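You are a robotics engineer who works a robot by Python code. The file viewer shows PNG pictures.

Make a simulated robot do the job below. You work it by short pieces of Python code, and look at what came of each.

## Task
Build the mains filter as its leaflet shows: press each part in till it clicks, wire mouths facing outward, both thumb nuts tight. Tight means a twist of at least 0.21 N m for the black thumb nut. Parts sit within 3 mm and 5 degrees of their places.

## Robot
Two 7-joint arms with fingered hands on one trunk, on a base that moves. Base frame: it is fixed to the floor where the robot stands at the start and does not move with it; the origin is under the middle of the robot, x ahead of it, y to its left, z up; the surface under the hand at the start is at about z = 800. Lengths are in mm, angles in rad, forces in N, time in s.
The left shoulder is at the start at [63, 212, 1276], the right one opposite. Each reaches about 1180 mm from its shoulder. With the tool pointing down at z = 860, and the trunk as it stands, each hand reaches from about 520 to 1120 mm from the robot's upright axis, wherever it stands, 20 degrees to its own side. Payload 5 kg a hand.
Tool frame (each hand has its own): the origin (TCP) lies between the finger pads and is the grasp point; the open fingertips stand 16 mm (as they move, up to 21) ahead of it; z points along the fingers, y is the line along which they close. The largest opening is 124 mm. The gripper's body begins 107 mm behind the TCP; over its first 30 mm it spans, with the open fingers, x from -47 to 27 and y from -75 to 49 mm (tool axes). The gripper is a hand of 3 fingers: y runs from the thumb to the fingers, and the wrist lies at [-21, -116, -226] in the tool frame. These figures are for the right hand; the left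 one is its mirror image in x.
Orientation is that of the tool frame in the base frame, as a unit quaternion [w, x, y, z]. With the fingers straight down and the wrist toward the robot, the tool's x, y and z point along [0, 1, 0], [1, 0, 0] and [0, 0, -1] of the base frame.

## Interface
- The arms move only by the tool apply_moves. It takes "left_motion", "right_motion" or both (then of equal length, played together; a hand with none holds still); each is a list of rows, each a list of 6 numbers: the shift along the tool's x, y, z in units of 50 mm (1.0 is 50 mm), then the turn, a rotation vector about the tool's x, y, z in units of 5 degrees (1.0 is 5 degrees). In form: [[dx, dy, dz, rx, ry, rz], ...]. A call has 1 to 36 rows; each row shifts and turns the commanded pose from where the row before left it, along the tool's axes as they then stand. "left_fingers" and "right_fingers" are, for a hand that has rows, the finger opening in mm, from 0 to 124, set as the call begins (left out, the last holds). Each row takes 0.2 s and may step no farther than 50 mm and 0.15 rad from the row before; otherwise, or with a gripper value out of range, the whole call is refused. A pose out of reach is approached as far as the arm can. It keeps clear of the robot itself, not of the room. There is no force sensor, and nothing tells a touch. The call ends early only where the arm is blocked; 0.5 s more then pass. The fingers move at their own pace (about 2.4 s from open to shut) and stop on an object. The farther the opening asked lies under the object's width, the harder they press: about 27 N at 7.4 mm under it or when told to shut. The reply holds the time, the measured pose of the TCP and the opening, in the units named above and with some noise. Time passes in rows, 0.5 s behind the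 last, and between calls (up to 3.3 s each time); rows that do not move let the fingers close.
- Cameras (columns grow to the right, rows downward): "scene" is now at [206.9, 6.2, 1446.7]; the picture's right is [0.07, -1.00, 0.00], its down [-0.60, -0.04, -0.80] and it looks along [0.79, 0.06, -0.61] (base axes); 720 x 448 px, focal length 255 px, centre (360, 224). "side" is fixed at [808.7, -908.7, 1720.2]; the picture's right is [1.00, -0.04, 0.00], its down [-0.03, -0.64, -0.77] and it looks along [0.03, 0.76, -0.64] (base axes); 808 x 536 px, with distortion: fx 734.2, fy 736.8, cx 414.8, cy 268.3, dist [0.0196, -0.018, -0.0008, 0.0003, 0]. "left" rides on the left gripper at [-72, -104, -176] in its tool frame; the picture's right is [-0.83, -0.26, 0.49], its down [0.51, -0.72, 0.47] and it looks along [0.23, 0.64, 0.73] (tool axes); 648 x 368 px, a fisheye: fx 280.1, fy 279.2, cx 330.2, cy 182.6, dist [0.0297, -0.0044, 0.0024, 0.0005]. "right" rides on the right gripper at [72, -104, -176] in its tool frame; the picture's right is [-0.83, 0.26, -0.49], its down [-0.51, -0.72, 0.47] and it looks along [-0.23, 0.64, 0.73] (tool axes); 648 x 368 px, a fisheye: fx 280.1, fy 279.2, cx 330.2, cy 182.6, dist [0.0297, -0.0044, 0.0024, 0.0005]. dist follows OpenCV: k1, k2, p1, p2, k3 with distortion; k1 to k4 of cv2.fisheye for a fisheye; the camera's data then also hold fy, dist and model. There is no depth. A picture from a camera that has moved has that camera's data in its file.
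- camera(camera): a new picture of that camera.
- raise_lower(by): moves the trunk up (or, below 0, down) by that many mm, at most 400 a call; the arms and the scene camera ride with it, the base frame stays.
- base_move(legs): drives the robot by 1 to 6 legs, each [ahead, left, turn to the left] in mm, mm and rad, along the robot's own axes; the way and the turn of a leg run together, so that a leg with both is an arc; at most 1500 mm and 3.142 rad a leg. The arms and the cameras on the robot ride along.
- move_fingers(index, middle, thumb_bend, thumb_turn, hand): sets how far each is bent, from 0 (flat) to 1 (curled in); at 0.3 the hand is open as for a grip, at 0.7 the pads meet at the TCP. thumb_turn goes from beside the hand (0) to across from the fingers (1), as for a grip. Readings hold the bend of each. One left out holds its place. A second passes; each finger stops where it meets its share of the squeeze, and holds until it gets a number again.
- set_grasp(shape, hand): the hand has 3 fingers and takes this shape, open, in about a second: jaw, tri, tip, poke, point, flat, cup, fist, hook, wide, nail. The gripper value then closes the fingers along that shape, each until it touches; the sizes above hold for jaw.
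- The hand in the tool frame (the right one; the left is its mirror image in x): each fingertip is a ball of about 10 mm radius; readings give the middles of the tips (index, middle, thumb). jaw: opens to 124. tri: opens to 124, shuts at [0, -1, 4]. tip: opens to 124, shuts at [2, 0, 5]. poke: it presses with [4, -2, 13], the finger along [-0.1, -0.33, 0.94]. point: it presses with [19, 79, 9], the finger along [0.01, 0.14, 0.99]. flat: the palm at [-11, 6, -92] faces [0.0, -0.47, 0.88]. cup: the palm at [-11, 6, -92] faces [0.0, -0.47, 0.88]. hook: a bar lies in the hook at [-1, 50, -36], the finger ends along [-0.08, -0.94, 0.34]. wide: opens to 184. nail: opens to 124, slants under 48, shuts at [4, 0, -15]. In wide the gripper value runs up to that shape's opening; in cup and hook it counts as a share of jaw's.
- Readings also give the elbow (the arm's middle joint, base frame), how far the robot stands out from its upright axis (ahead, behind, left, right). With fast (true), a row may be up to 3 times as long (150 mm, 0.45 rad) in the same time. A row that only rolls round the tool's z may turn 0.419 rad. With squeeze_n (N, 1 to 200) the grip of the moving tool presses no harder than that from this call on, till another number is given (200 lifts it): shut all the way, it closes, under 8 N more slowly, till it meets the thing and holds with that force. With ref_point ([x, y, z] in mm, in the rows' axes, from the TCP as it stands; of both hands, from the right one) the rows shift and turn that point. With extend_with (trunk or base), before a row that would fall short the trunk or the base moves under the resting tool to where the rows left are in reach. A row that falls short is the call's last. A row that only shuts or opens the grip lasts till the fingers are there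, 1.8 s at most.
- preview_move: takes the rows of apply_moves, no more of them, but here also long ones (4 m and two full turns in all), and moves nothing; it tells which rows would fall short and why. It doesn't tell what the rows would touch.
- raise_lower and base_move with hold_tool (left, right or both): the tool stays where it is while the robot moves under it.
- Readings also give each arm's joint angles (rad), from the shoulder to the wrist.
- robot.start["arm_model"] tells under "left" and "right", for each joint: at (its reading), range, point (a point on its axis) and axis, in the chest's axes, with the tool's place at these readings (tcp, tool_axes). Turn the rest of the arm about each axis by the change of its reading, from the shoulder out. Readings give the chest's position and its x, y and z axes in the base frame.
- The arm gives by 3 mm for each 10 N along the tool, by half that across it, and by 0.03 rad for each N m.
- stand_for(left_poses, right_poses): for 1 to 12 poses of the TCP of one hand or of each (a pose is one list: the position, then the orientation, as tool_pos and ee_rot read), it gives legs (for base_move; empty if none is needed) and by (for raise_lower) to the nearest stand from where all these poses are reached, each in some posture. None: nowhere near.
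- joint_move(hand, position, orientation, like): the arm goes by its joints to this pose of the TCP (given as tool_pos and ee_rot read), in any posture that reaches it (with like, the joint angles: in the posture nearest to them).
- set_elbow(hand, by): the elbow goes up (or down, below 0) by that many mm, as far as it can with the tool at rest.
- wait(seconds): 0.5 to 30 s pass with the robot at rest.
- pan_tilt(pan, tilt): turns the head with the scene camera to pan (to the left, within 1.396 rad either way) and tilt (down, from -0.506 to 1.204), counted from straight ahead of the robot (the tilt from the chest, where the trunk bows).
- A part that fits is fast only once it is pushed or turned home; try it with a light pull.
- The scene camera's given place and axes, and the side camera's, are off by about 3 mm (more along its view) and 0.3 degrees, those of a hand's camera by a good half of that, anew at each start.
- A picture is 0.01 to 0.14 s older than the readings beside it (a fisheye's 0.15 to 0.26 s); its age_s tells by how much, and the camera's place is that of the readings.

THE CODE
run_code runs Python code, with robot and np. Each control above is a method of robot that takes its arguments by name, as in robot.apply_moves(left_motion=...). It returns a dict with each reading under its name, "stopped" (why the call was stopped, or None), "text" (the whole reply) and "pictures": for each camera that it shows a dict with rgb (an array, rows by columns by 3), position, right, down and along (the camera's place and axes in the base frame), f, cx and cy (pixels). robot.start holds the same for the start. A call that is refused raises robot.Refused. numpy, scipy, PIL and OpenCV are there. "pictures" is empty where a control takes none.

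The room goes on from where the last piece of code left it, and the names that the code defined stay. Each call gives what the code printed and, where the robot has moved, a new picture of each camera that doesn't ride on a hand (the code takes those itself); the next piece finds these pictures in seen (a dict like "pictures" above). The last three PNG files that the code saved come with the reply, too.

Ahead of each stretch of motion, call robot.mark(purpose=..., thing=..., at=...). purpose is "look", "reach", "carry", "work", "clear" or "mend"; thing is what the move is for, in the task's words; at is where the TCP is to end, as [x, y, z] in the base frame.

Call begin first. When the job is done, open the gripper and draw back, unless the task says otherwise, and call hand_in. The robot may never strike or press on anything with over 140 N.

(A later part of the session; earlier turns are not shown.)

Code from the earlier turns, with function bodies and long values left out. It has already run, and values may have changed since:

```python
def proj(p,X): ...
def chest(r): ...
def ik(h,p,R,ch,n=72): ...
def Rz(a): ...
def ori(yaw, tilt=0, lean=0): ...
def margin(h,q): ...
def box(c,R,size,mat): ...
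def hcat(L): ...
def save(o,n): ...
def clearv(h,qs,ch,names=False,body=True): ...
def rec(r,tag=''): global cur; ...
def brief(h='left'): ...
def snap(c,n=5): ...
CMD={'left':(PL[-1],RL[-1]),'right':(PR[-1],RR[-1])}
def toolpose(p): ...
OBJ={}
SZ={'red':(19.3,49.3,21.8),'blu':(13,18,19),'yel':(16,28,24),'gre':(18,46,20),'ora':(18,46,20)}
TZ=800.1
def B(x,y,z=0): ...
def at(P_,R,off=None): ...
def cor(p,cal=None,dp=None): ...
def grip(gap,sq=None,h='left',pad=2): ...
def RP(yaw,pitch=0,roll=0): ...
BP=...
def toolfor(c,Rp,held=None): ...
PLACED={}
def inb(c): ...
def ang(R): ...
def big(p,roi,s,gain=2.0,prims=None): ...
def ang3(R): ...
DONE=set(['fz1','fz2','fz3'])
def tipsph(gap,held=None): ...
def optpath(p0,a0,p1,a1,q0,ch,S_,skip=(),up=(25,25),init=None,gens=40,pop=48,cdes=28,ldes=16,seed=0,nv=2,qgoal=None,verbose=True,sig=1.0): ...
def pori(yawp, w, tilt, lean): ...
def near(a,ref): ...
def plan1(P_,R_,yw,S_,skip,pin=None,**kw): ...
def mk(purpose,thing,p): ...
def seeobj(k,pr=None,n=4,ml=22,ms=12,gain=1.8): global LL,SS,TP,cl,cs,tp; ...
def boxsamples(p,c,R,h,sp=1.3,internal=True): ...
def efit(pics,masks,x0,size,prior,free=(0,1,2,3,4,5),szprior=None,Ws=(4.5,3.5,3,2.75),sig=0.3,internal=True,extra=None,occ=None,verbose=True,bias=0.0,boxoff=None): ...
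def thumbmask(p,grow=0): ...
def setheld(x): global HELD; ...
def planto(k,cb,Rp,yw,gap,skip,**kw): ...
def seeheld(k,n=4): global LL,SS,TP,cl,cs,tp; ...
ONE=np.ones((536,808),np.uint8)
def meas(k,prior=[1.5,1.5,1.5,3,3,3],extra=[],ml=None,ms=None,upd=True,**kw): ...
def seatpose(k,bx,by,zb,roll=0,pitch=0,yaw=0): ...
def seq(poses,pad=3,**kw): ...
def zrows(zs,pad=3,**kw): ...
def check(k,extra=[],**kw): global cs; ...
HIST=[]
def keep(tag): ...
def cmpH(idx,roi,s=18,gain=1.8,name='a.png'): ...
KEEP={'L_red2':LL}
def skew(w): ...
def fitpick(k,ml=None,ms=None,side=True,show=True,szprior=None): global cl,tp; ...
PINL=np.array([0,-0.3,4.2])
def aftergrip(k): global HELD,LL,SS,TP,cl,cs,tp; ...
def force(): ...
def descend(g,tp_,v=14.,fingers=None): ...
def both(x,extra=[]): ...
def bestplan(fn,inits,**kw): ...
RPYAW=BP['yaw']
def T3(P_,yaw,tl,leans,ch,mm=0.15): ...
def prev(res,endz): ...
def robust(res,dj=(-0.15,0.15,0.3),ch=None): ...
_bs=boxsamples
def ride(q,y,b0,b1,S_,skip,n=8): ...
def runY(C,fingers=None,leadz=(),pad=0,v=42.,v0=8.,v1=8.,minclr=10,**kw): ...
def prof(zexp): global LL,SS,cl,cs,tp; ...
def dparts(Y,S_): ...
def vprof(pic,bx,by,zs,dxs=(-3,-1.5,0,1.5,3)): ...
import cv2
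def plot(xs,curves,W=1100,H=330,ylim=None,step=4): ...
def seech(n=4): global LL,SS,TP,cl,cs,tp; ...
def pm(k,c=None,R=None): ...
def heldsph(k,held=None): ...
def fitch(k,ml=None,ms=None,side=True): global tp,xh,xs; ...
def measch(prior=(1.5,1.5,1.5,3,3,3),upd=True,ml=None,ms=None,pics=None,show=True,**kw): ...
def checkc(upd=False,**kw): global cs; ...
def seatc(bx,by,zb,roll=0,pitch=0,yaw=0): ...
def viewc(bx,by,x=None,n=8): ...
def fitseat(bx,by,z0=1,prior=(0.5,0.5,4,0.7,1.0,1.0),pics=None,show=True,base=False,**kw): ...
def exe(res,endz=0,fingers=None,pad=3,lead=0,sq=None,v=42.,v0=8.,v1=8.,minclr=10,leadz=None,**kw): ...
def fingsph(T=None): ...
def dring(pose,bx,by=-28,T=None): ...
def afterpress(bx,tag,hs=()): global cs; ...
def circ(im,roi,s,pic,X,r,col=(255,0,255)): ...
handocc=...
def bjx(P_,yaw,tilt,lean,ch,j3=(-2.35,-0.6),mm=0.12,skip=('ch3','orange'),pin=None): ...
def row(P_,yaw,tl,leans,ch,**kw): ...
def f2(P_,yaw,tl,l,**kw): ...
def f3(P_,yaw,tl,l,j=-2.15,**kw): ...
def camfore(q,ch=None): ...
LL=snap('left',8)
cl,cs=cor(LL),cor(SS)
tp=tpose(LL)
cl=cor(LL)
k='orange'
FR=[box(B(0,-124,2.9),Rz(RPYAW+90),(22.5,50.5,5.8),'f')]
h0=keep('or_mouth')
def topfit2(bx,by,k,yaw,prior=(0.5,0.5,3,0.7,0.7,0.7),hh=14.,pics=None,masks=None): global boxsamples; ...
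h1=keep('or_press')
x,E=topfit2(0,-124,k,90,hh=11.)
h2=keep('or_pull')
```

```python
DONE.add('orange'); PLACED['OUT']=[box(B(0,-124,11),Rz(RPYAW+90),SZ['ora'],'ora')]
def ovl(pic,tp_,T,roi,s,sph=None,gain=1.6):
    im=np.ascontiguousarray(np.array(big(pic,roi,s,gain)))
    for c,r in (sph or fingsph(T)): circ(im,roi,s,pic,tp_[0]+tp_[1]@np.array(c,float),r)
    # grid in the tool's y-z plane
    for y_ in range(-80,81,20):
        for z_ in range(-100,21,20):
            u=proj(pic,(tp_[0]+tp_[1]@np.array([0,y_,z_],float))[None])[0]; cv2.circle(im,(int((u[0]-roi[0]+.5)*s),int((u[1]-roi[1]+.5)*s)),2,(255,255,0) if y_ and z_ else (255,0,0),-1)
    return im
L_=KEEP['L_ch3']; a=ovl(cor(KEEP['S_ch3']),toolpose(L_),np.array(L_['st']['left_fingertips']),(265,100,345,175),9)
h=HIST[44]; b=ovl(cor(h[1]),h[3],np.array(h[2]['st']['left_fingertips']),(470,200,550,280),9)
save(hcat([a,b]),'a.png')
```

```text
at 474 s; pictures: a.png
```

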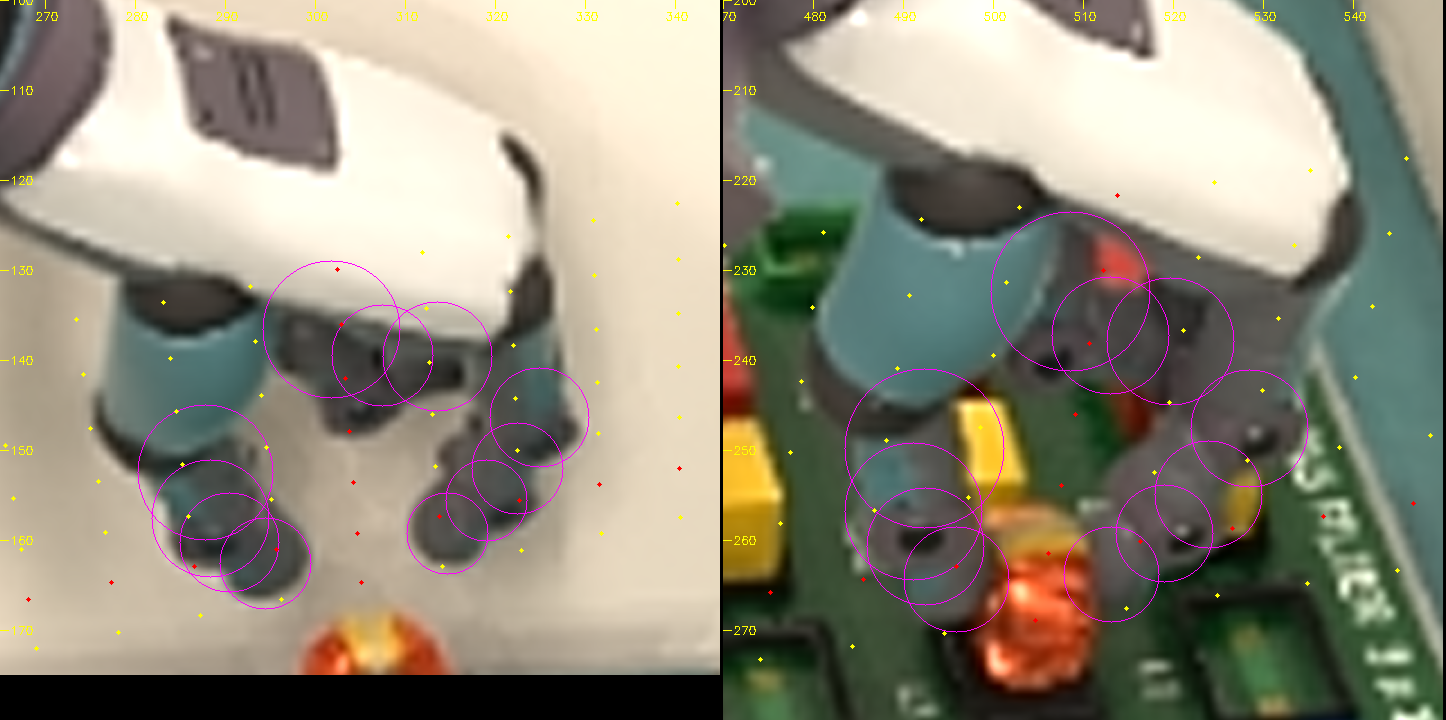

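```python
k='green'; o=OBJ[k]; ch=chest(cur); leans=(-35,-30,-25,-20,-10,0,10,20,25,30,35); print(leans)
for tl in (-2,):
    print('pick',T3(np.r_[o['c'][:2],TZ+19],-52,tl,leans,ch)); print('IN  ',T3(B(0,124,19),5.5,tl,leans,ch))
    print('pick2',T3(np.r_[o['c'][:2],TZ+19],127,tl,leans,ch)); print('IN2 ',T3(B(0,124,19),185,tl,leans,ch))
def fs2(G):
    T=np.array([[-1,G/2+9.5,5.5],[0,0,0],[0,-G/2-10.5,3]]); s=fingsph(T); s[7]=(T[0]+[0,22,-38],12)
    return s[:8]+[(np.array([0,-G/2*0.8-29,-55]),20),(np.array([0,G/2*0.5+36,-60]),13),(np.array([22,34,-38]),12),(np.array([22,42,-60]),13)]
def dposts(pose,G):
    out=[]
    for c,r in fs2(G):
        v=inb(pose[0]+pose[1]@np.array(c,float)); d=99
        for px,py in((78,127),(-78,127),(78,-127),(-78,-127)):
            rr=np.hypot(v[0]-px,v[1]-py); top=67 if px*py<0 else 61
            d=min(d,np.hypot(max(rr-6.5,0),max(v[2]-54,0))-r,np.hypot(max(rr-3,0),max(v[2]-top,0))-r)
        out.append(d)
    return np.round(out)
def dred(pose,G):
    X=np.array([inb(pose[0]+pose[1]@np.array(c,float)) for c,r in fs2(G)]); rr=np.array([r for c,r in fs2(G)])
    return np.round(np.min([np.linalg.norm(np.maximum(np.abs(X-[bx,76,11.8])-[9.55,24.85,11.8],0),axis=1) for bx in(-52,0,52)],0)-rr).min()
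for l in leans:
    ps=at(B(0,124,17),pori(RPYAW,45,-2,l),PINL); print(l,dposts(ps,42).min(),dposts(ps,52).min(),dred(ps,52))
```

```text
(-35, -30, -25, -20, -10, 0, 10, 20, 25, 30, 35)
pick   -   -   -   -  47   -  37   -   -  25  20
IN   -20 -11  -7  -2   5   9  27  34  37  42  45
pick2   -   -   -   -   -  24  52   -   -   -   -
IN2    -   -   -   -   -   -   -   -   -   -   -
-35 16.0 11.0 0.0
-30 15.0 10.0 2.0
-25 14.0 10.0 4.0
-20 13.0 8.0 6.0
-10 10.0 5.0 9.0
0 8.0 3.0 11.0
10 8.0 3.0 13.0
20 9.0 5.0 13.0
25 10.0 6.0 13.0
30 12.0 7.0 13.0
35 13.0 8.0 13.0
at 474 s; pictures: none, as the robot has not moved
```

```python
def allq(P_,yaw,tl,l,ch,pin=None,n=14,mm=0.1):
    p,R=at(P_,ori(yaw,tl,l),PINL if pin is None else pin); qs=ik('left',p,R,ch,180); qs=qs[(margin('left',qs)>mm)&(qs[:,3]>0.2)]
    if not len(qs): print('none'); return
    c,nm=clearv('left',qs,ch,True); qs,c,nm=qs[c>5],c[c>5],np.array(nm)[c>5]; o_=np.lexsort((qs[:,2],np.sign(qs[:,5])))
    for i in o_[::max(1,len(o_)//n)]: print('   ',qs[i],'%.0f'%c[i],nm[i])
for l in (10,20):
    print(l); allq(np.r_[o['c'][:2],TZ+19],-52,-2,l,ch)
```

```text
10
    [ 1.65  1.64 -2.4   2.18  1.81 -0.29 -0.84] 38 pip/leaflet
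    [-0.67  1.82 -0.26  2.18 -2.65 -0.1  -2.54] 38 pip/leaflet
    [-0.86  1.31  0.26  2.18  1.63 -0.52 -0.76] 38 pip/leaflet
    [-0.98  1.4   0.32  2.18  1.69 -0.42 -0.78] 38 pip/leaflet
    [-0.44  0.54  0.41  2.18  1.3  -1.37 -0.87] 38 pip/leaflet
    [-0.28  0.25  0.55  2.18  1.15 -1.7  -0.99] 38 pip/leaflet
    [ 0.09  1.63 -0.88  2.18 -1.18  0.2   2.18] 38 pip/leaflet
    [-0.95  2.28 -0.3   2.18  1.54  0.57 -0.24] 38 pip/leaflet
    [-0.7   1.85 -0.25  2.18  0.75  0.11  0.36] 38 pip/leaflet
    [-0.81  1.25  0.24  2.18 -1.54  0.58  2.39] 38 pip/leaflet
    [-0.63  0.94  0.28  2.18 -1.68  0.93  2.37] 38 pip/leaflet
    [-0.51  0.68  0.35  2.18 -1.79  1.21  2.31] 38 pip/leaflet
    [-0.37  0.41  0.47  2.18 -1.91  1.52  2.23] 38 pip/leaflet
    [-0.2   0.13  0.62  2.18 -2.08  1.84  2.08] 38 pip/leaflet
    [ 1.65 -0.05  2.39  2.18  1.98  1.66 -0.02] 38 pip/leaflet
20
    [ 1.29  1.58 -2.03  2.08  2.23 -0.42 -1.12] 32 pip/leaflet
    [-0.87  2.   -0.17  2.08 -2.54 -0.33 -2.46] 32 pip/leaflet
    [-0.7   1.36  0.11  2.08  1.93 -0.61 -0.9 ] 32 pip/leaflet
    [-0.59  1.11  0.18  2.08  1.71 -0.88 -0.8 ] 32 pip/leaflet
    [-0.48  0.82  0.28  2.08  1.54 -1.19 -0.78] 32 pip/leaflet
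    [-0.34  0.52  0.41  2.08  1.38 -1.53 -0.82] 32 pip/leaflet
    [-0.18  0.24  0.56  2.08  1.19 -1.86 -0.91] 32 pip/leaflet
    [-0.97  2.26 -0.25  2.08  1.13  0.55  0.26] 32 pip/leaflet
    [-0.85  1.97 -0.16  2.08  0.51  0.32  0.77] 32 pip/leaflet
    [-0.73  1.71 -0.1   2.08 -0.52  0.32  1.7 ] 32 pip/leaflet
    [-0.84  1.51  0.15  2.08 -1.01  0.47  2.11] 32 pip/leaflet
    [-0.51  0.91  0.25  2.08 -1.55  1.1   2.36] 32 pip/leaflet
    [-0.39  0.63  0.36  2.08 -1.7   1.41  2.35] 32 pip/leaflet
    [-0.24  0.34  0.5   2.08 -1.88  1.75  2.27] 32 pip/leaflet
    [ 1.58 -0.09  2.31  2.08  1.88  1.74  0.18] 32 pip/leaflet
at 474 s; pictures: none, as the robot has not moved
```

```python
Rg=pori(o['yaw']-90,45,-2,18); Pg=np.r_[o['c'][:2],TZ+19]; g=at(Pg,Rg,PINL); print(g[0],ang3(Rg))
inits=[np.r_[150,150,0,0,260,0,0,0,0,0,330,0,0,0,0,0,260,0,0,0],np.r_[60,60,0,-200,90,0,0,0,0,-330,110,0,0,0,0,-200,90,0,0,0],np.r_[60,60,0,250,90,20,0,0,0,380,110,30,0,0,0,250,90,20,0,0]]
RS=[plan1(Pg,Rg,-52,tipsph(26),('green','OUT'),pin=PINL,up=(30,35),gens=55,ldes=22,nv=3,init=i_) for i_ in inits]
for r_ in RS: print(r_['Y'][::5].round(0)); print(r_['c'].round(0))
```

```text
[594.08  12.14 824.9 ] [-52.38  -1.92  18.01]
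cost 846 len 738 zmax 1107 | clr min 26 end 33 low 29 | margin 0.34 J6max -0.40 | qend [ 1.46  1.59 -2.19  2.1   2.16 -0.4  -1.08]
cost 947 len 825 zmax 1026 | clr min 26 end 33 low 27 | margin 0.28 J6max -0.40 | qend [ 1.48  1.59 -2.22  2.1   2.16 -0.4  -1.08]
cost 1113 len 922 zmax 919 | clr min 24 end 33 low 20 | margin 0.35 J6max -0.40 | qend [ 1.37  1.59 -2.11  2.1   2.17 -0.4  -1.08]
[[1038.   30.  838.  -80.   -1.    9.]
 [ 982.   28.  952.  -79.   -1.    9.]
 [ 853.   21. 1090.  -78.   -3.    9.]
 [ 780.   17. 1098.  -76.   -4.   10.]
 [ 746.   16. 1059.  -74.   -4.   11.]
 [ 707.   15. 1007.  -70.   -4.   13.]
 [ 630.   13.  913.  -58.   -2.   16.]
 [ 594.   12.  825.  -52.   -2.   18.]]
[ 30.  32.  36.  50.  69.  91. 111. 107.  76.  50.  33.  26.  26.  27.  27.  27.  29.  31.  32.  30.  28.  28.  29.  30.  31.  33.  35.  38.  41.  44.  47.
  49.  51.  51.  50.  33.]
[[1038.   30.  838.  -80.   -1.    9.]
 [ 993.  -29.  910.  -80.   -1.   10.]
 [ 888. -162.  984.  -80.   -1.   11.]
 [ 817. -227. 1024.  -79.   -2.   12.]
 [ 755. -205. 1012.  -77.   -5.   14.]
 [ 684. -121.  959.  -70.   -7.   15.]
 [ 617.  -24.  894.  -58.   -4.   17.]
 [ 594.   12.  825.  -52.   -2.   18.]]
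[30. 32. 36. 46. 61. 74. 80. 80. 75. 76. 58. 43. 32. 27. 26. 27. 28. 28. 27. 26. 27. 27. 29. 31. 30. 35. 39. 43. 46. 49. 51. 52. 52. 52. 50. 33.]
[[1038.   30.  838.  -80.   -1.    9.]
 [1002.   92.  894.  -75.    1.   10.]
 [ 907.  233.  913.  -61.    3.    8.]
 [ 816.  310.  910.  -42.    4.    2.]
 [ 723.  337.  913.  -30.    3.   -3.]
 [ 638.  283.  918.  -31.    0.    1.]
 [ 599.  101.  888.  -45.   -1.   12.]
 [ 594.   12.  825.  -52.   -2.   18.]]
[30. 32. 34. 42. 55. 61. 60. 57. 57. 38. 28. 28. 37. 41. 34. 28. 26. 25. 24. 24. 24. 26. 28. 25. 24. 29. 39. 47. 52. 55. 56. 56. 54. 52. 50. 33.]
at 474 s; pictures: none, as the robot has not moved
```

```python
res=bestplan(lambda **kw:plan1(Pg,Rg,-52,tipsph(26),('green','OUT'),pin=PINL,up=(28,35),gens=35,ldes=22,nv=3,cdes=42,sig=0.6,**kw),[RS[0]['x']])
robust(res); prev(res,30); print(res['qs'][::4])
Hn=(g[1].T@(np.r_[o['c'][:2],TZ+11]-g[0]),g[1].T@Rz(o['yaw'])); p1,R1=toolfor(B(0,124,11),Rz(RPYAW+90),Hn); print(p1,ang3(R1))
S_=tipsph(43,heldsph('green',Hn))
R2=[optpath(res['p1'],res['a1'],p1,near(ang3(R1),5),res['qs'][-1],chest(cur),S_,('green',),up=(25,35),gens=50,ldes=22,cdes=36,nv=3,init=i_) for i_ in (np.r_[80,80,-40,0,260,0,0,0,0,0,330,0,0,0,40,0,200,0,0,0],np.r_[40,60,-100,200,70,0,0,-10,-20,260,80,0,0,-15,40,120,80,0,0,-10])]
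for r_ in R2: print(r_['Y'][::5].round(0)); print(r_['c'].round(0))
```

```text
cost 915 len 762 zmax 1121 | clr min 30 end 33 low 29 | margin 0.34 J6max -0.40 | qend [ 1.48  1.59 -2.21  2.1   2.16 -0.4  -1.08]
[[1038.   30.  838.  -80.   -1.    9.]
 [1004.   30.  927.  -80.   -1.    9.]
 [ 900.   28. 1059.  -79.   -1.   10.]
 [ 812.   23. 1121.  -78.   -2.   10.]
 [ 760.   17. 1098.  -77.   -2.   10.]
 [ 723.   14. 1050.  -75.   -3.   12.]
 [ 687.   14.  998.  -70.   -4.   14.]
 [ 641.   13.  935.  -62.   -3.   16.]
 [ 601.   12.  876.  -54.   -2.   18.]]
c [ 30.  31.  36.  49.  68.  89. 114. 104.  74.  51.  40.  39.  41.  41.  41.  41.  42.  45.  43.  42.  43.  44.  44.  45.  46.  47.  48.  49.  50.  51.  52.
  53.  52.  52.  50.  33.]
low [ -1.  18.  29.  50.  52.  70. 101. 137. 173. 206. 233. 252. 265. 273. 277. 278. 275. 264. 252. 240. 227. 215. 202. 189. 175. 160. 145. 128. 112.  95.  80.
  65.  53.  44.  37.   2.]
-0.15 [ 29.  30.  35.  48.  68.  90. 114. 110.  87.  75.  72.  72.  71.  69.  65.  59.  53.  48.  44.  44.  45.  46.  47.  48.  48.  49.  50.  51.  52.  53.  53.
  54.  53.  52.  51.  33.]
0.15 [ 32.  33.  37.  50.  67.  88. 112. 110.  87.  75.  72.  72.  71.  69.  65.  59.  53.  48.  44.  44.  45.  46.  47.  48.  48.  49.  50.  51.  52.  53.  53.
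  54.  53.  52.  51.  33.]
0.3 [ 32.  33.  38.  50.  65.  81. 103. 110.  87.  75.  72.  72.  71.  69.  65.  59.  53.  48.  44.  44.  45.  46.  47.  48.  48.  49.  50.  51.  52.  53.  53.
  54.  53.  52.  51.  33.]
20 every row is in reach
left fingertips at the last pose, as now bent (base frame): [[597.0, 0.0, 851.0], [616.0, 38.0, 918.0], [580.0, 27.0, 851.0]]
[[ 1.42  0.76 -1.75  0.91  2.38 -1.15 -1.52]
 [ 1.55  0.93 -1.77  1.2   2.33 -1.13 -1.36]
 [ 1.75  1.21 -1.78  1.65  2.24 -1.16 -1.1 ]
 [ 1.85  1.4  -1.76  1.91  2.21 -1.19 -0.96]
 [ 1.82  1.5  -1.78  2.04  2.18 -1.13 -0.94]
 [ 1.76  1.55 -1.84  2.09  2.15 -1.04 -0.96]
 [ 1.69  1.6  -1.91  2.13  2.13 -0.92 -0.98]
 [ 1.6   1.65 -2.01  2.16  2.08 -0.73 -0.96]
 [ 1.51  1.67 -2.12  2.17  2.06 -0.52 -0.95]]
[1010.92  280.29  838.5 ] [ 5.46 -1.92 18.01]
cost 960 len 807 zmax 1128 | clr min 31 end 31 low 20 | margin 0.35 J6max -0.34 | qend [ 1.38  1.2  -1.83  1.18  2.39 -0.34 -0.45]
cost 920 len 769 zmax 970 | clr min 30 end 30 low 18 | margin 0.36 J6max -0.36 | qend [ 1.29  1.21 -1.7   1.18  2.28 -0.36 -0.38]
[[ 594.   12.  825.  -52.   -2.   18.]
 [ 630.   41.  927.  -51.   -2.   18.]
 [ 721.  105. 1070.  -46.   -3.   18.]
 [ 796.  141. 1127.  -40.   -3.   18.]
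 [ 861.  171. 1100.  -32.   -3.   18.]
 [ 926.  214. 1018.  -21.   -2.   18.]
 [ 988.  262.  920.   -3.   -2.   18.]
 [1011.  280.  839.    5.   -2.   18.]]
[33. 45. 47. 49. 50. 50. 50. 48. 46. 43. 39. 38. 35. 33. 34. 37. 37. 36. 35. 36. 34. 37. 46. 54. 66. 68. 67. 67. 67. 67. 67. 70. 64. 58. 53. 31.]
[[ 594.   12.  825.  -52.   -2.   18.]
 [ 607.   64.  876.  -45.   -1.   16.]
 [ 630.  194.  921.  -26.   -1.   11.]
 [ 649.  287.  959.   -7.   -2.   10.]
 [ 738.  316.  970.    0.   -4.   12.]
 [ 884.  300.  950.   -0.   -4.   14.]
 [ 985.  284.  913.    3.   -3.   17.]
 [1011.  280.  839.    5.   -2.   18.]]
[33. 45. 46. 47. 46. 44. 42. 40. 38. 38. 37. 37. 37. 37. 36. 35. 36. 35. 33. 33. 35. 34. 34. 36. 36. 42. 36. 35. 41. 50. 60. 67. 66. 59. 51. 30.]
at 474 s; pictures: scene, side
```

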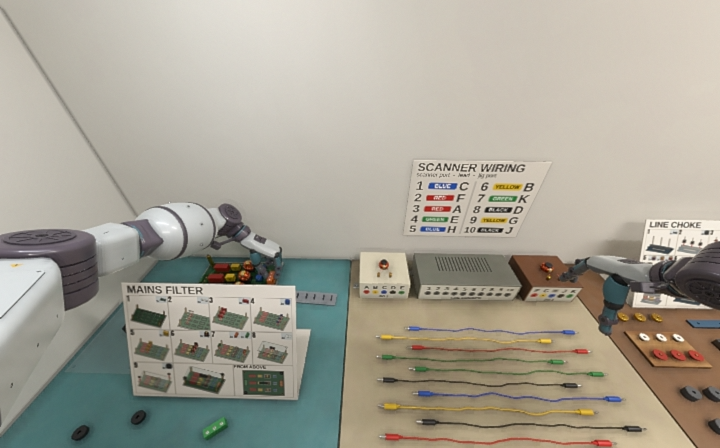

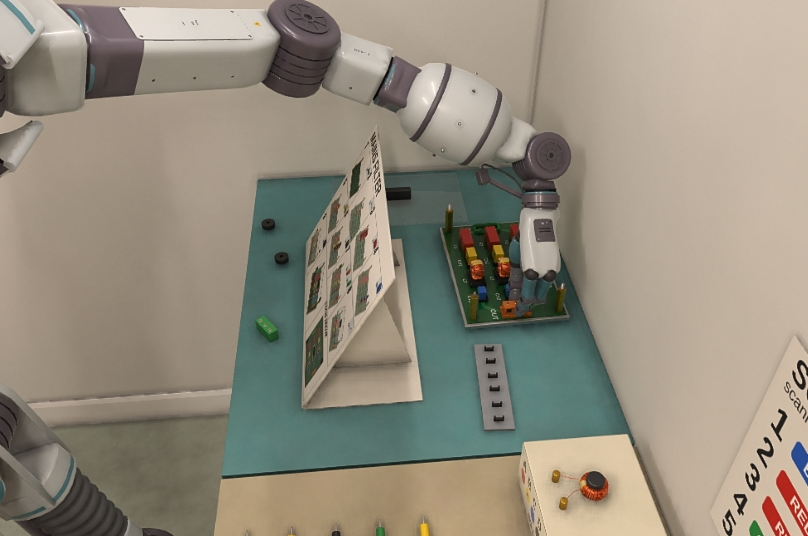

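```python
res=bestplan(lambda **kw:plan1(Pg,Rg,-52,tipsph(26),('green','OUT'),pin=PINL,up=(28,44),gens=12,ldes=22,nv=3,cdes=42,sig=0.2,**kw),[res['x']])
mk('clear','orange terminal block',CMD['left'][0]+[0,0,30]); mk('reach','green terminal block',g[0])
exe(res,endz=42,fingers=23,leadz=([0,-0.5,-1],[0,-0.8,0])); YAW=-52
seeobj(k); save(big(cl,(0,0,648,368),2,1.5),'c.png')
```

```text
cost 923 len 764 zmax 1122 | clr min 30 end 33 low 29 | margin 0.33 J6max -0.40 | qend [ 1.48  1.59 -2.21  2.1   2.16 -0.4  -1.08]
[[1038.   30.  838.  -80.   -1.    9.]
 [1004.   28.  927.  -80.   -1.    9.]
 [ 899.   22. 1061.  -79.   -2.    9.]
 [ 810.   16. 1122.  -78.   -3.    9.]
 [ 759.   13. 1097.  -77.   -4.   10.]
 [ 724.   11. 1054.  -74.   -4.   12.]
 [ 690.   11. 1009.  -69.   -4.   15.]
 [ 643.   11.  947.  -61.   -3.   17.]
 [ 601.   12.  886.  -54.   -2.   18.]]
c [ 30.  31.  36.  50.  69.  91. 114. 103.  73.  50.  40.  39.  41.  42.  42.  42.  43.  46.  44.  43.  44.  45.  46.  47.  48.  49.  50.  52.  53.  55.  56.
  57.  57.  56.  54.  33.]
low [ -1.  18.  29.  50.  52.  70. 102. 139. 176. 209. 236. 255. 267. 275. 278. 279. 274. 263. 251. 241. 230. 220. 209. 197. 185. 172. 157. 141. 124. 107.  91.
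  76.  63.  53.  46.   2.]
rows 20 minclr 31 wrist/Bwall margin 0.33 dq 0.13 pred [ 1.5   1.67 -2.14  2.17  2.05 -0.48 -0.95]
t 479.2 stop None | left [592.5, 11.4, 867.7] gap 24.0 q [ 1.42  1.67 -2.06  2.18  2.07 -0.48 -0.97] E [307.4, 349.0, 1356.8] clr 57 pip/leaflet chest [308.1, -341.1, 1371.1]
tool [590.76  11.91 869.29] [-52.74  -2.02  17.93] err [-3.32 -0.23  2.39] tips [[-2.3, 20.8, 4.7], [-0.1, -21.6, 2.9]] gap 24.0
at 479 s; pictures: scene, side, a.png, b.png, c.png
```

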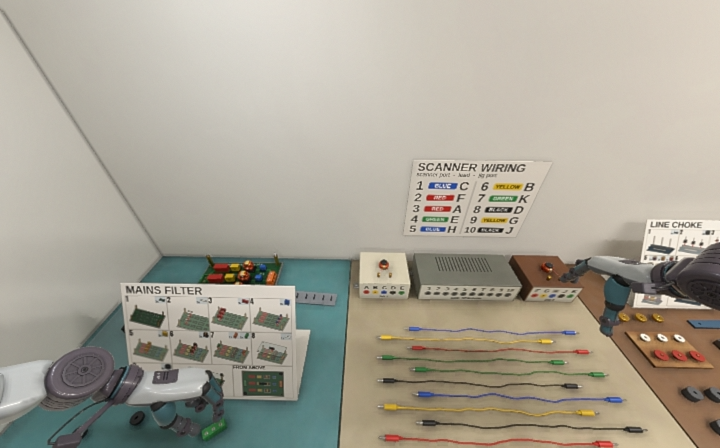

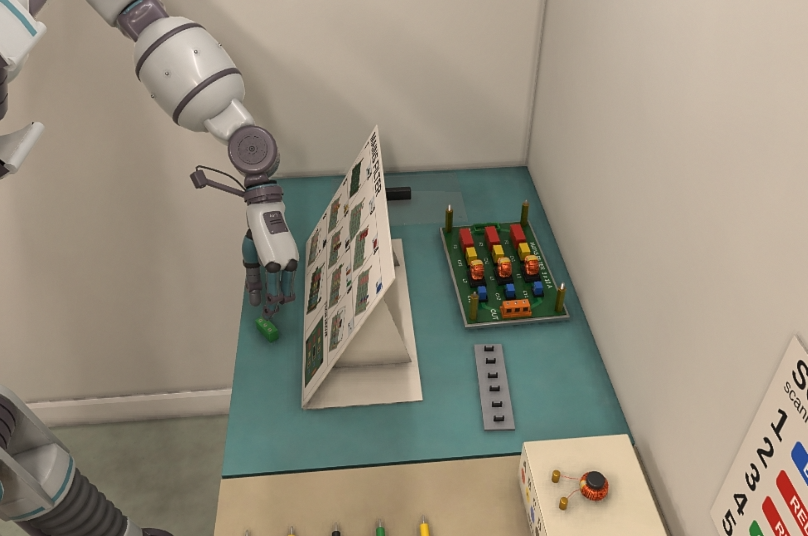

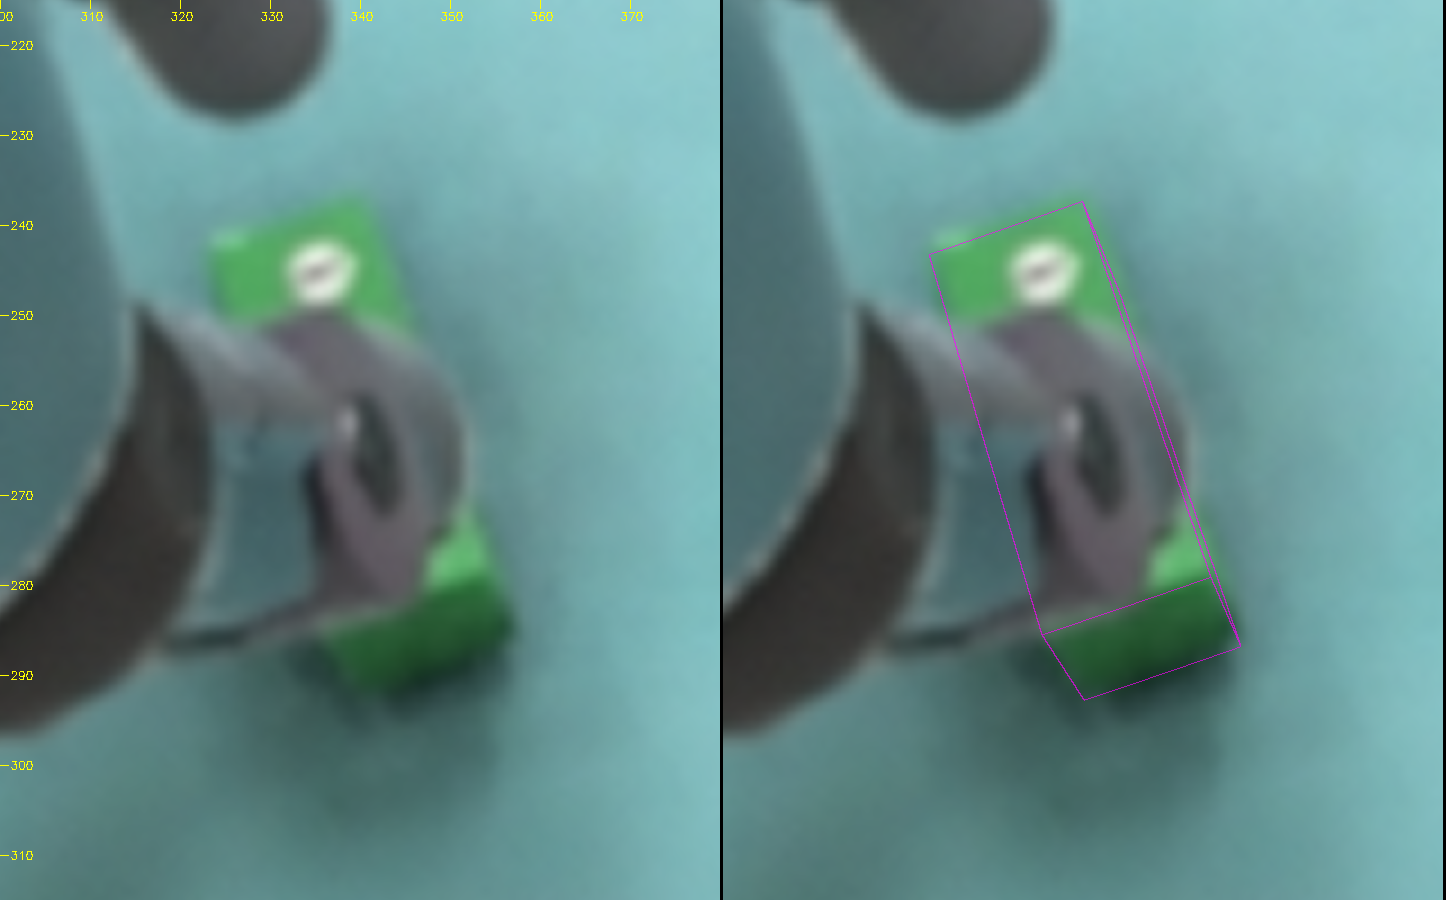

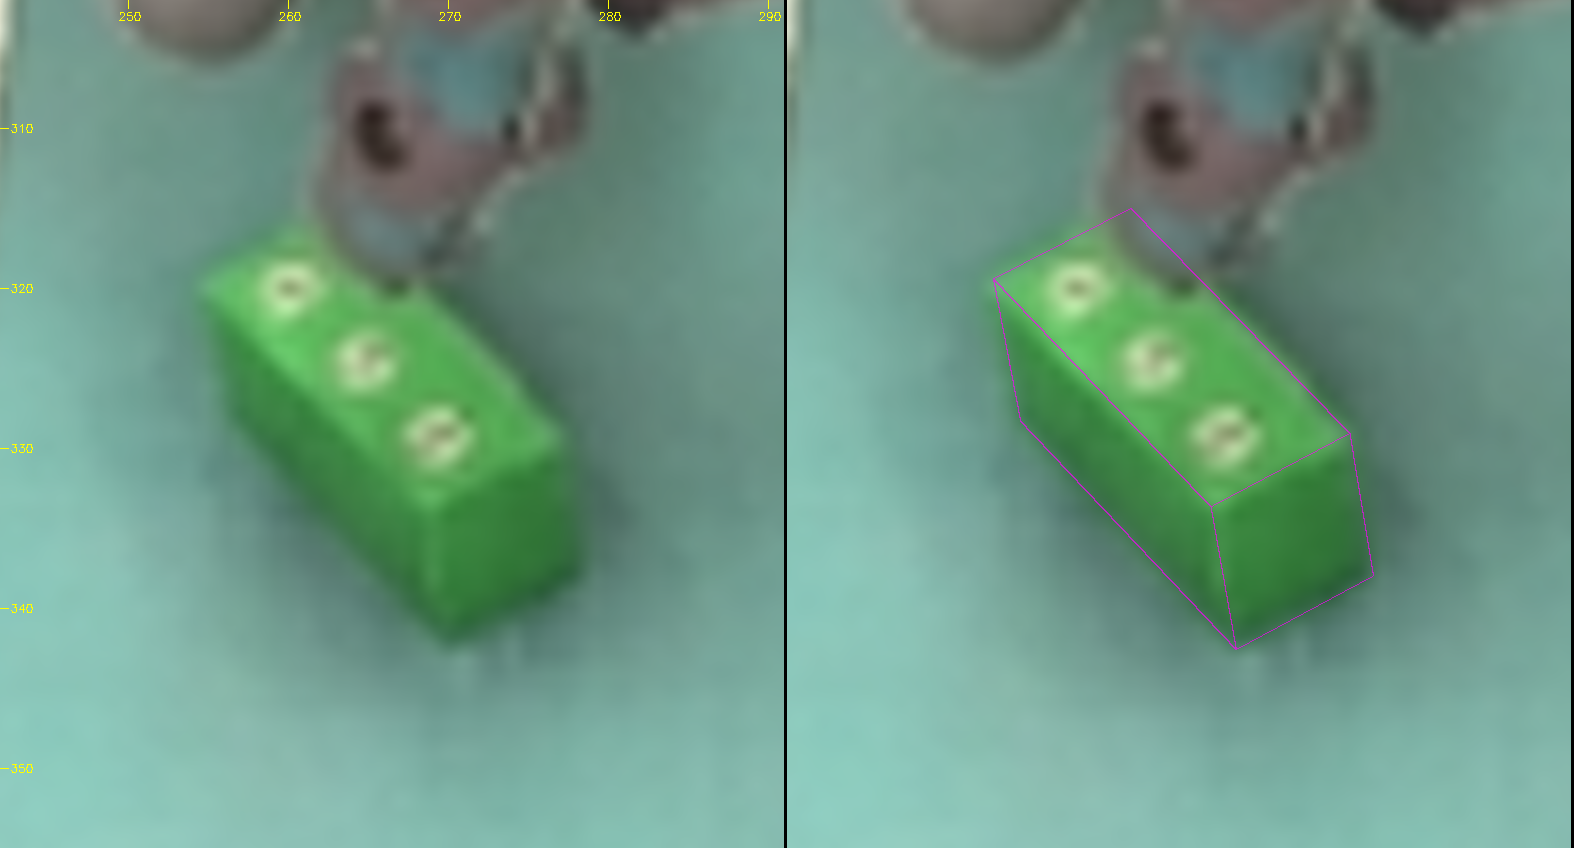

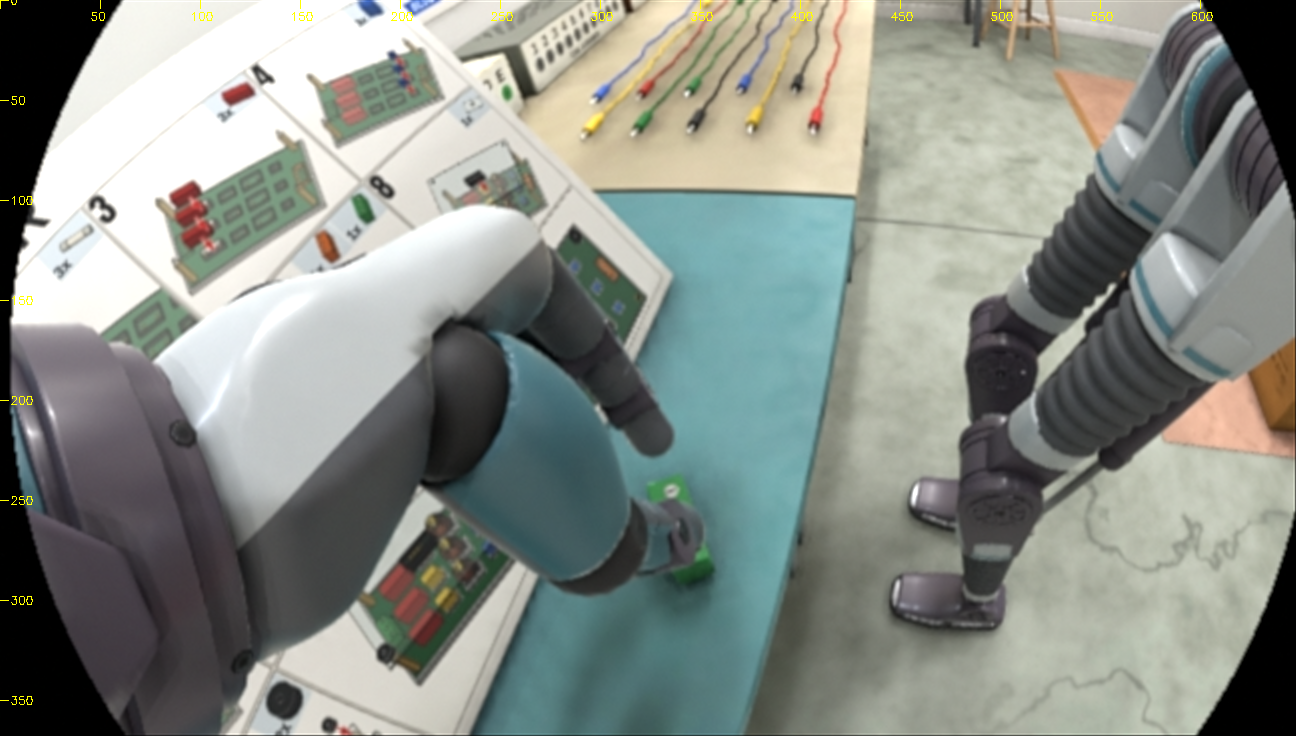

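```python
KEEP['S_gr']=snap('side',30); KEEP['L_gr']=snap('left',12); cs=cor(KEEP['S_gr']); cl=cor(KEEP['L_gr'])
o['c'][2]=TZ+11; fitpick(k,szprior=0.5)
save(big(cs,(435,190,580,330),7,1.6),'b.png')
```

```text
side [593.12  10.46 812.85  37.71] [0.61 0.78 1.44] hand [592.82  10.94 812.82  37.31] [0.5  0.54 1.09 0.91] n 27 [17.39 45.49 21.91]
tool corr [ 0.3  -0.48  0.03] yaw 37.42186596902038
at 479 s; pictures: a.png, b.png
```

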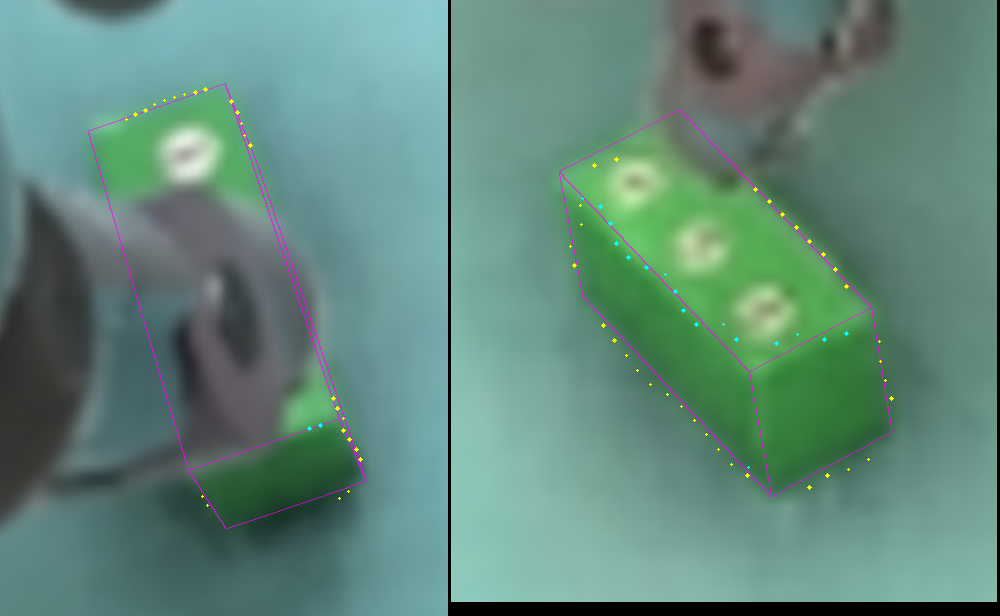

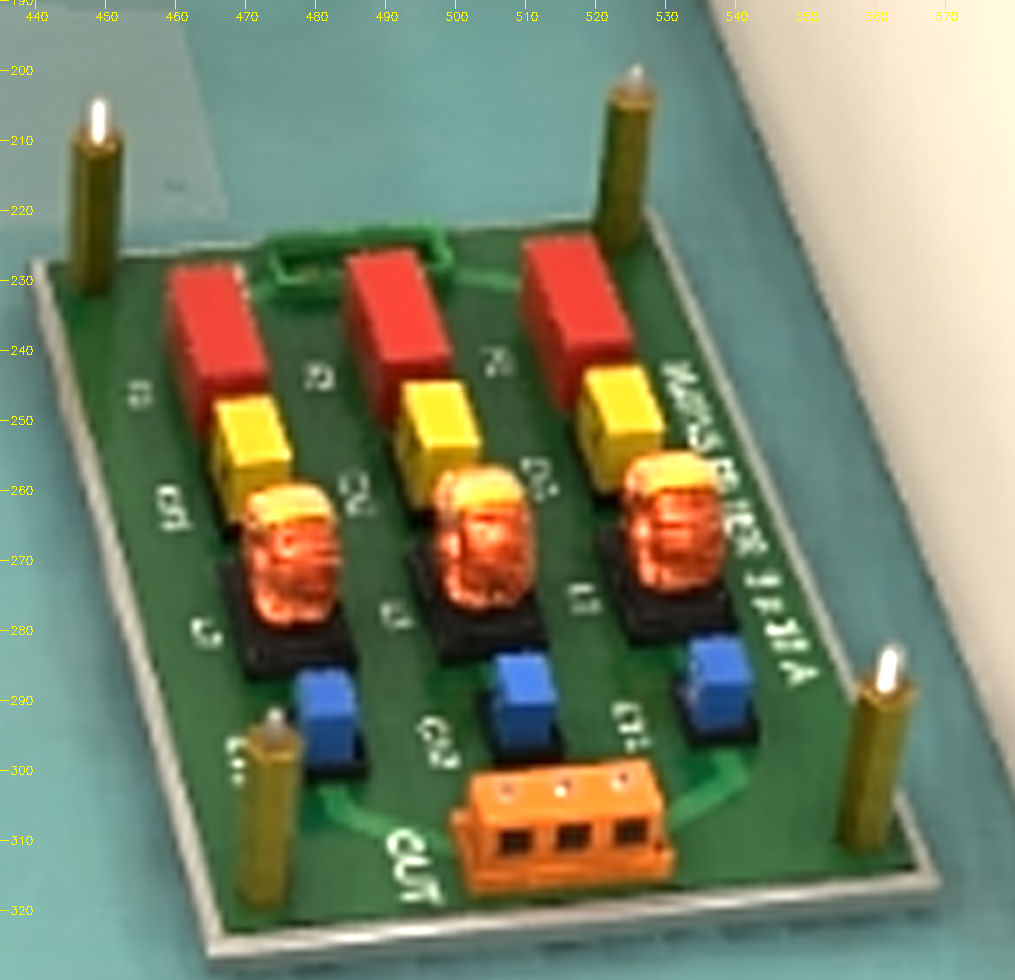

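```python
Rg=pori(o['yaw']-90,45,-2,18); Pg=np.r_[o['c'][:2],TZ+18.3]; g=at(Pg,Rg,PINL); print(g[0]-tp[0],ang3(Rg))
descend(g,tp,fingers=54); grip(0,sq=15,pad=1); brief()
aftergrip(k); x=meas(k,prior=[1.5,1.5,0.6,2,1.5,2.5])
```

```text
[  3.19  -0.31 -45.12] [-52.32  -1.92  18.01]
t 482.3 stop None | left [595.8, 12.7, 822.2] gap 39.5 q [ 1.38  1.59 -2.11  2.1   2.19 -0.39 -1.1 ] E [343.5, 347.9, 1343.1] clr 32 pip/leaflet chest [308.3, -341.0, 1371.1]
tool [596.37  12.71 823.89] [-52.23  -2.05  17.96] vs goal [ 2.12  1.58 -0.32] tips [[-0.8, 28.7, 5.2], [0.0, -31.9, 3.9]] 39.5
efit [593.25  11.39 812.62  37.46  -0.21   1.85  17.35  45.4   21.9 ] 
   d [ 0.13  0.93 -0.23  0.04 -0.21  1.85  0.    0.    0.  ] sd [0.37 0.31 0.46 0.6  1.44 1.39] n [59, 46] mad [0.22, 0.53]
held [ 0.35 -1.28 11.69] board [-440.18 -104.6    -2.88] [32.26 -0.21  1.85]
at 482 s; pictures: scene, side, a.png
```

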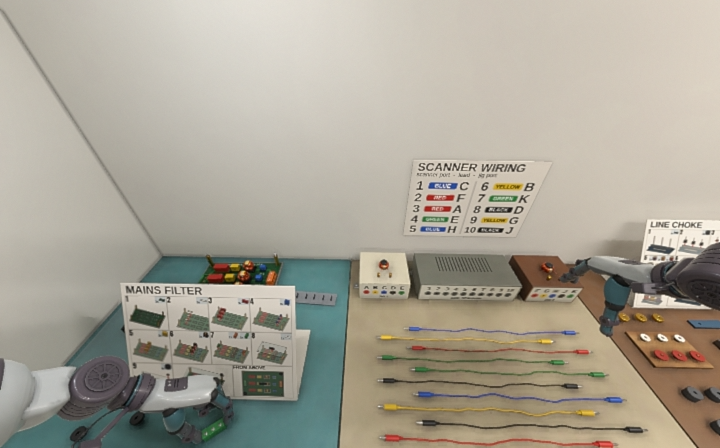

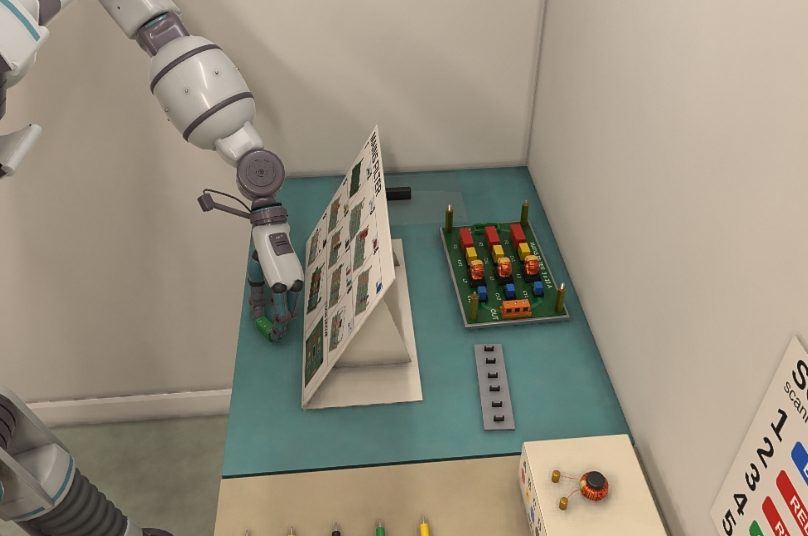

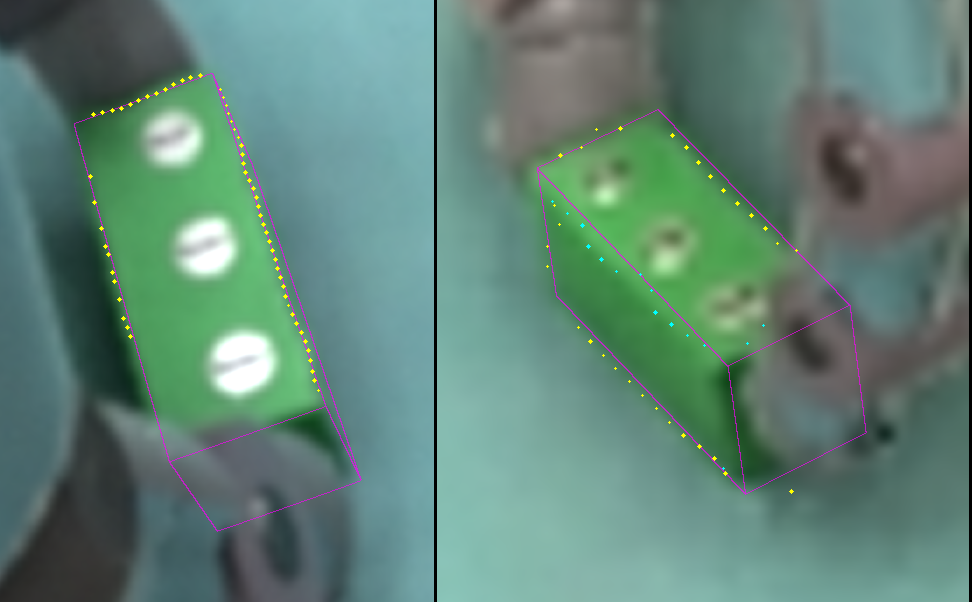

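```python
x[5]*=0.5; setheld(x); Rp=Rz(RPYAW+90)
res=bestplan(lambda **kw:planto(k,B(0,124,11),Rp,5,43,('green',),up=(25,48),gens=40,ldes=22,cdes=36,nv=3,sig=0.6,**kw),[R2[1]['x']])
robust(res); prev(res,13); print(res['qs'][::5]); print(dposts(toolfor(B(0,124,11),Rp),42))
```

```text
held [ 0.35 -1.28 11.69] board [-440.18 -104.6    -2.88] [32.26 -0.21  0.92]
hand [1011.49  282.14  837.82] [ 5.49 -1.85 17.03]
cost 928 len 772 zmax 978 | clr min 28 end 28 low 18 | margin 0.36 J6max -0.37 | qend [ 1.24  1.21 -1.6   1.18  2.16 -0.38 -0.3 ]
[[ 597.   12.  822.  -52.   -2.   18.]
 [ 606.   37.  870.  -46.   -1.   17.]
 [ 630.  123.  914.  -28.   -0.   15.]
 [ 642.  220.  953.  -12.   -1.   13.]
 [ 663.  292.  975.   -1.   -3.   12.]
 [ 737.  317.  976.    3.   -4.   13.]
 [ 850.  305.  958.    3.   -3.   15.]
 [ 950.  289.  929.    4.   -2.   17.]
 [1004.  283.  898.    5.   -2.   17.]]
c [28. 41. 42. 43. 42. 40. 39. 37. 36. 36. 36. 37. 37. 37. 36. 34. 34. 34. 34. 35. 35. 34. 34. 35. 36. 41. 40. 37. 42. 50. 60. 67. 66. 62. 57. 28.]
low [-10.  15.  21.  29.  38.  48.  60.  71.  82.  94. 102. 108. 117. 126. 135. 139. 143. 145. 146. 145. 138. 127. 120. 101.  78.  58.  41.  31.  22.  18.  18.
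  19.  24.  27.  25. -11.]
-0.15 [29. 41. 43. 43. 42. 40. 39. 37. 36. 36. 38. 39. 41. 42. 42. 43. 45. 45. 42. 38. 35. 34. 34. 35. 36. 41. 40. 37. 42. 50. 60. 68. 67. 64. 59. 30.]
0.15 [29. 41. 43. 43. 42. 40. 39. 37. 36. 36. 38. 39. 41. 42. 42. 43. 45. 45. 40. 37. 35. 34. 34. 35. 36. 41. 40. 37. 42. 50. 60. 67. 65. 59. 55. 27.]
0.3 [29. 41. 43. 43. 42. 40. 39. 37. 36. 36. 38. 39. 41. 42. 42. 43. 45. 45. 41. 38. 36. 34. 34. 36. 36. 41. 40. 37. 42. 50. 60. 67. 63. 57. 52. 25.]
21 every row is in reach
left fingertips at the last pose, as now bent (base frame): [[1038.0, 284.0, 848.0], [1001.0, 314.0, 913.0], [978.0, 279.0, 847.0]]
[[ 1.38  1.58 -2.11  2.1   2.18 -0.39 -1.08]
 [ 1.43  1.74 -2.02  2.15  2.07 -0.45 -0.87]
 [ 1.42  1.93 -1.89  2.11  2.03 -0.42 -0.59]
 [ 1.41  2.01 -1.81  2.    2.04 -0.39 -0.45]
 [ 1.37  1.87 -1.72  1.85  2.01 -0.37 -0.29]
 [ 1.37  1.59 -1.66  1.61  1.98 -0.41 -0.16]
 [ 1.37  1.35 -1.65  1.36  2.02 -0.43 -0.15]
 [ 1.24  1.21 -1.6   1.18  2.16 -0.38 -0.3 ]]
[30. 30. 20. 21. 12. 15. 13.  9. 13. 27. 36. 38.]
at 482 s; pictures: scene, side
```

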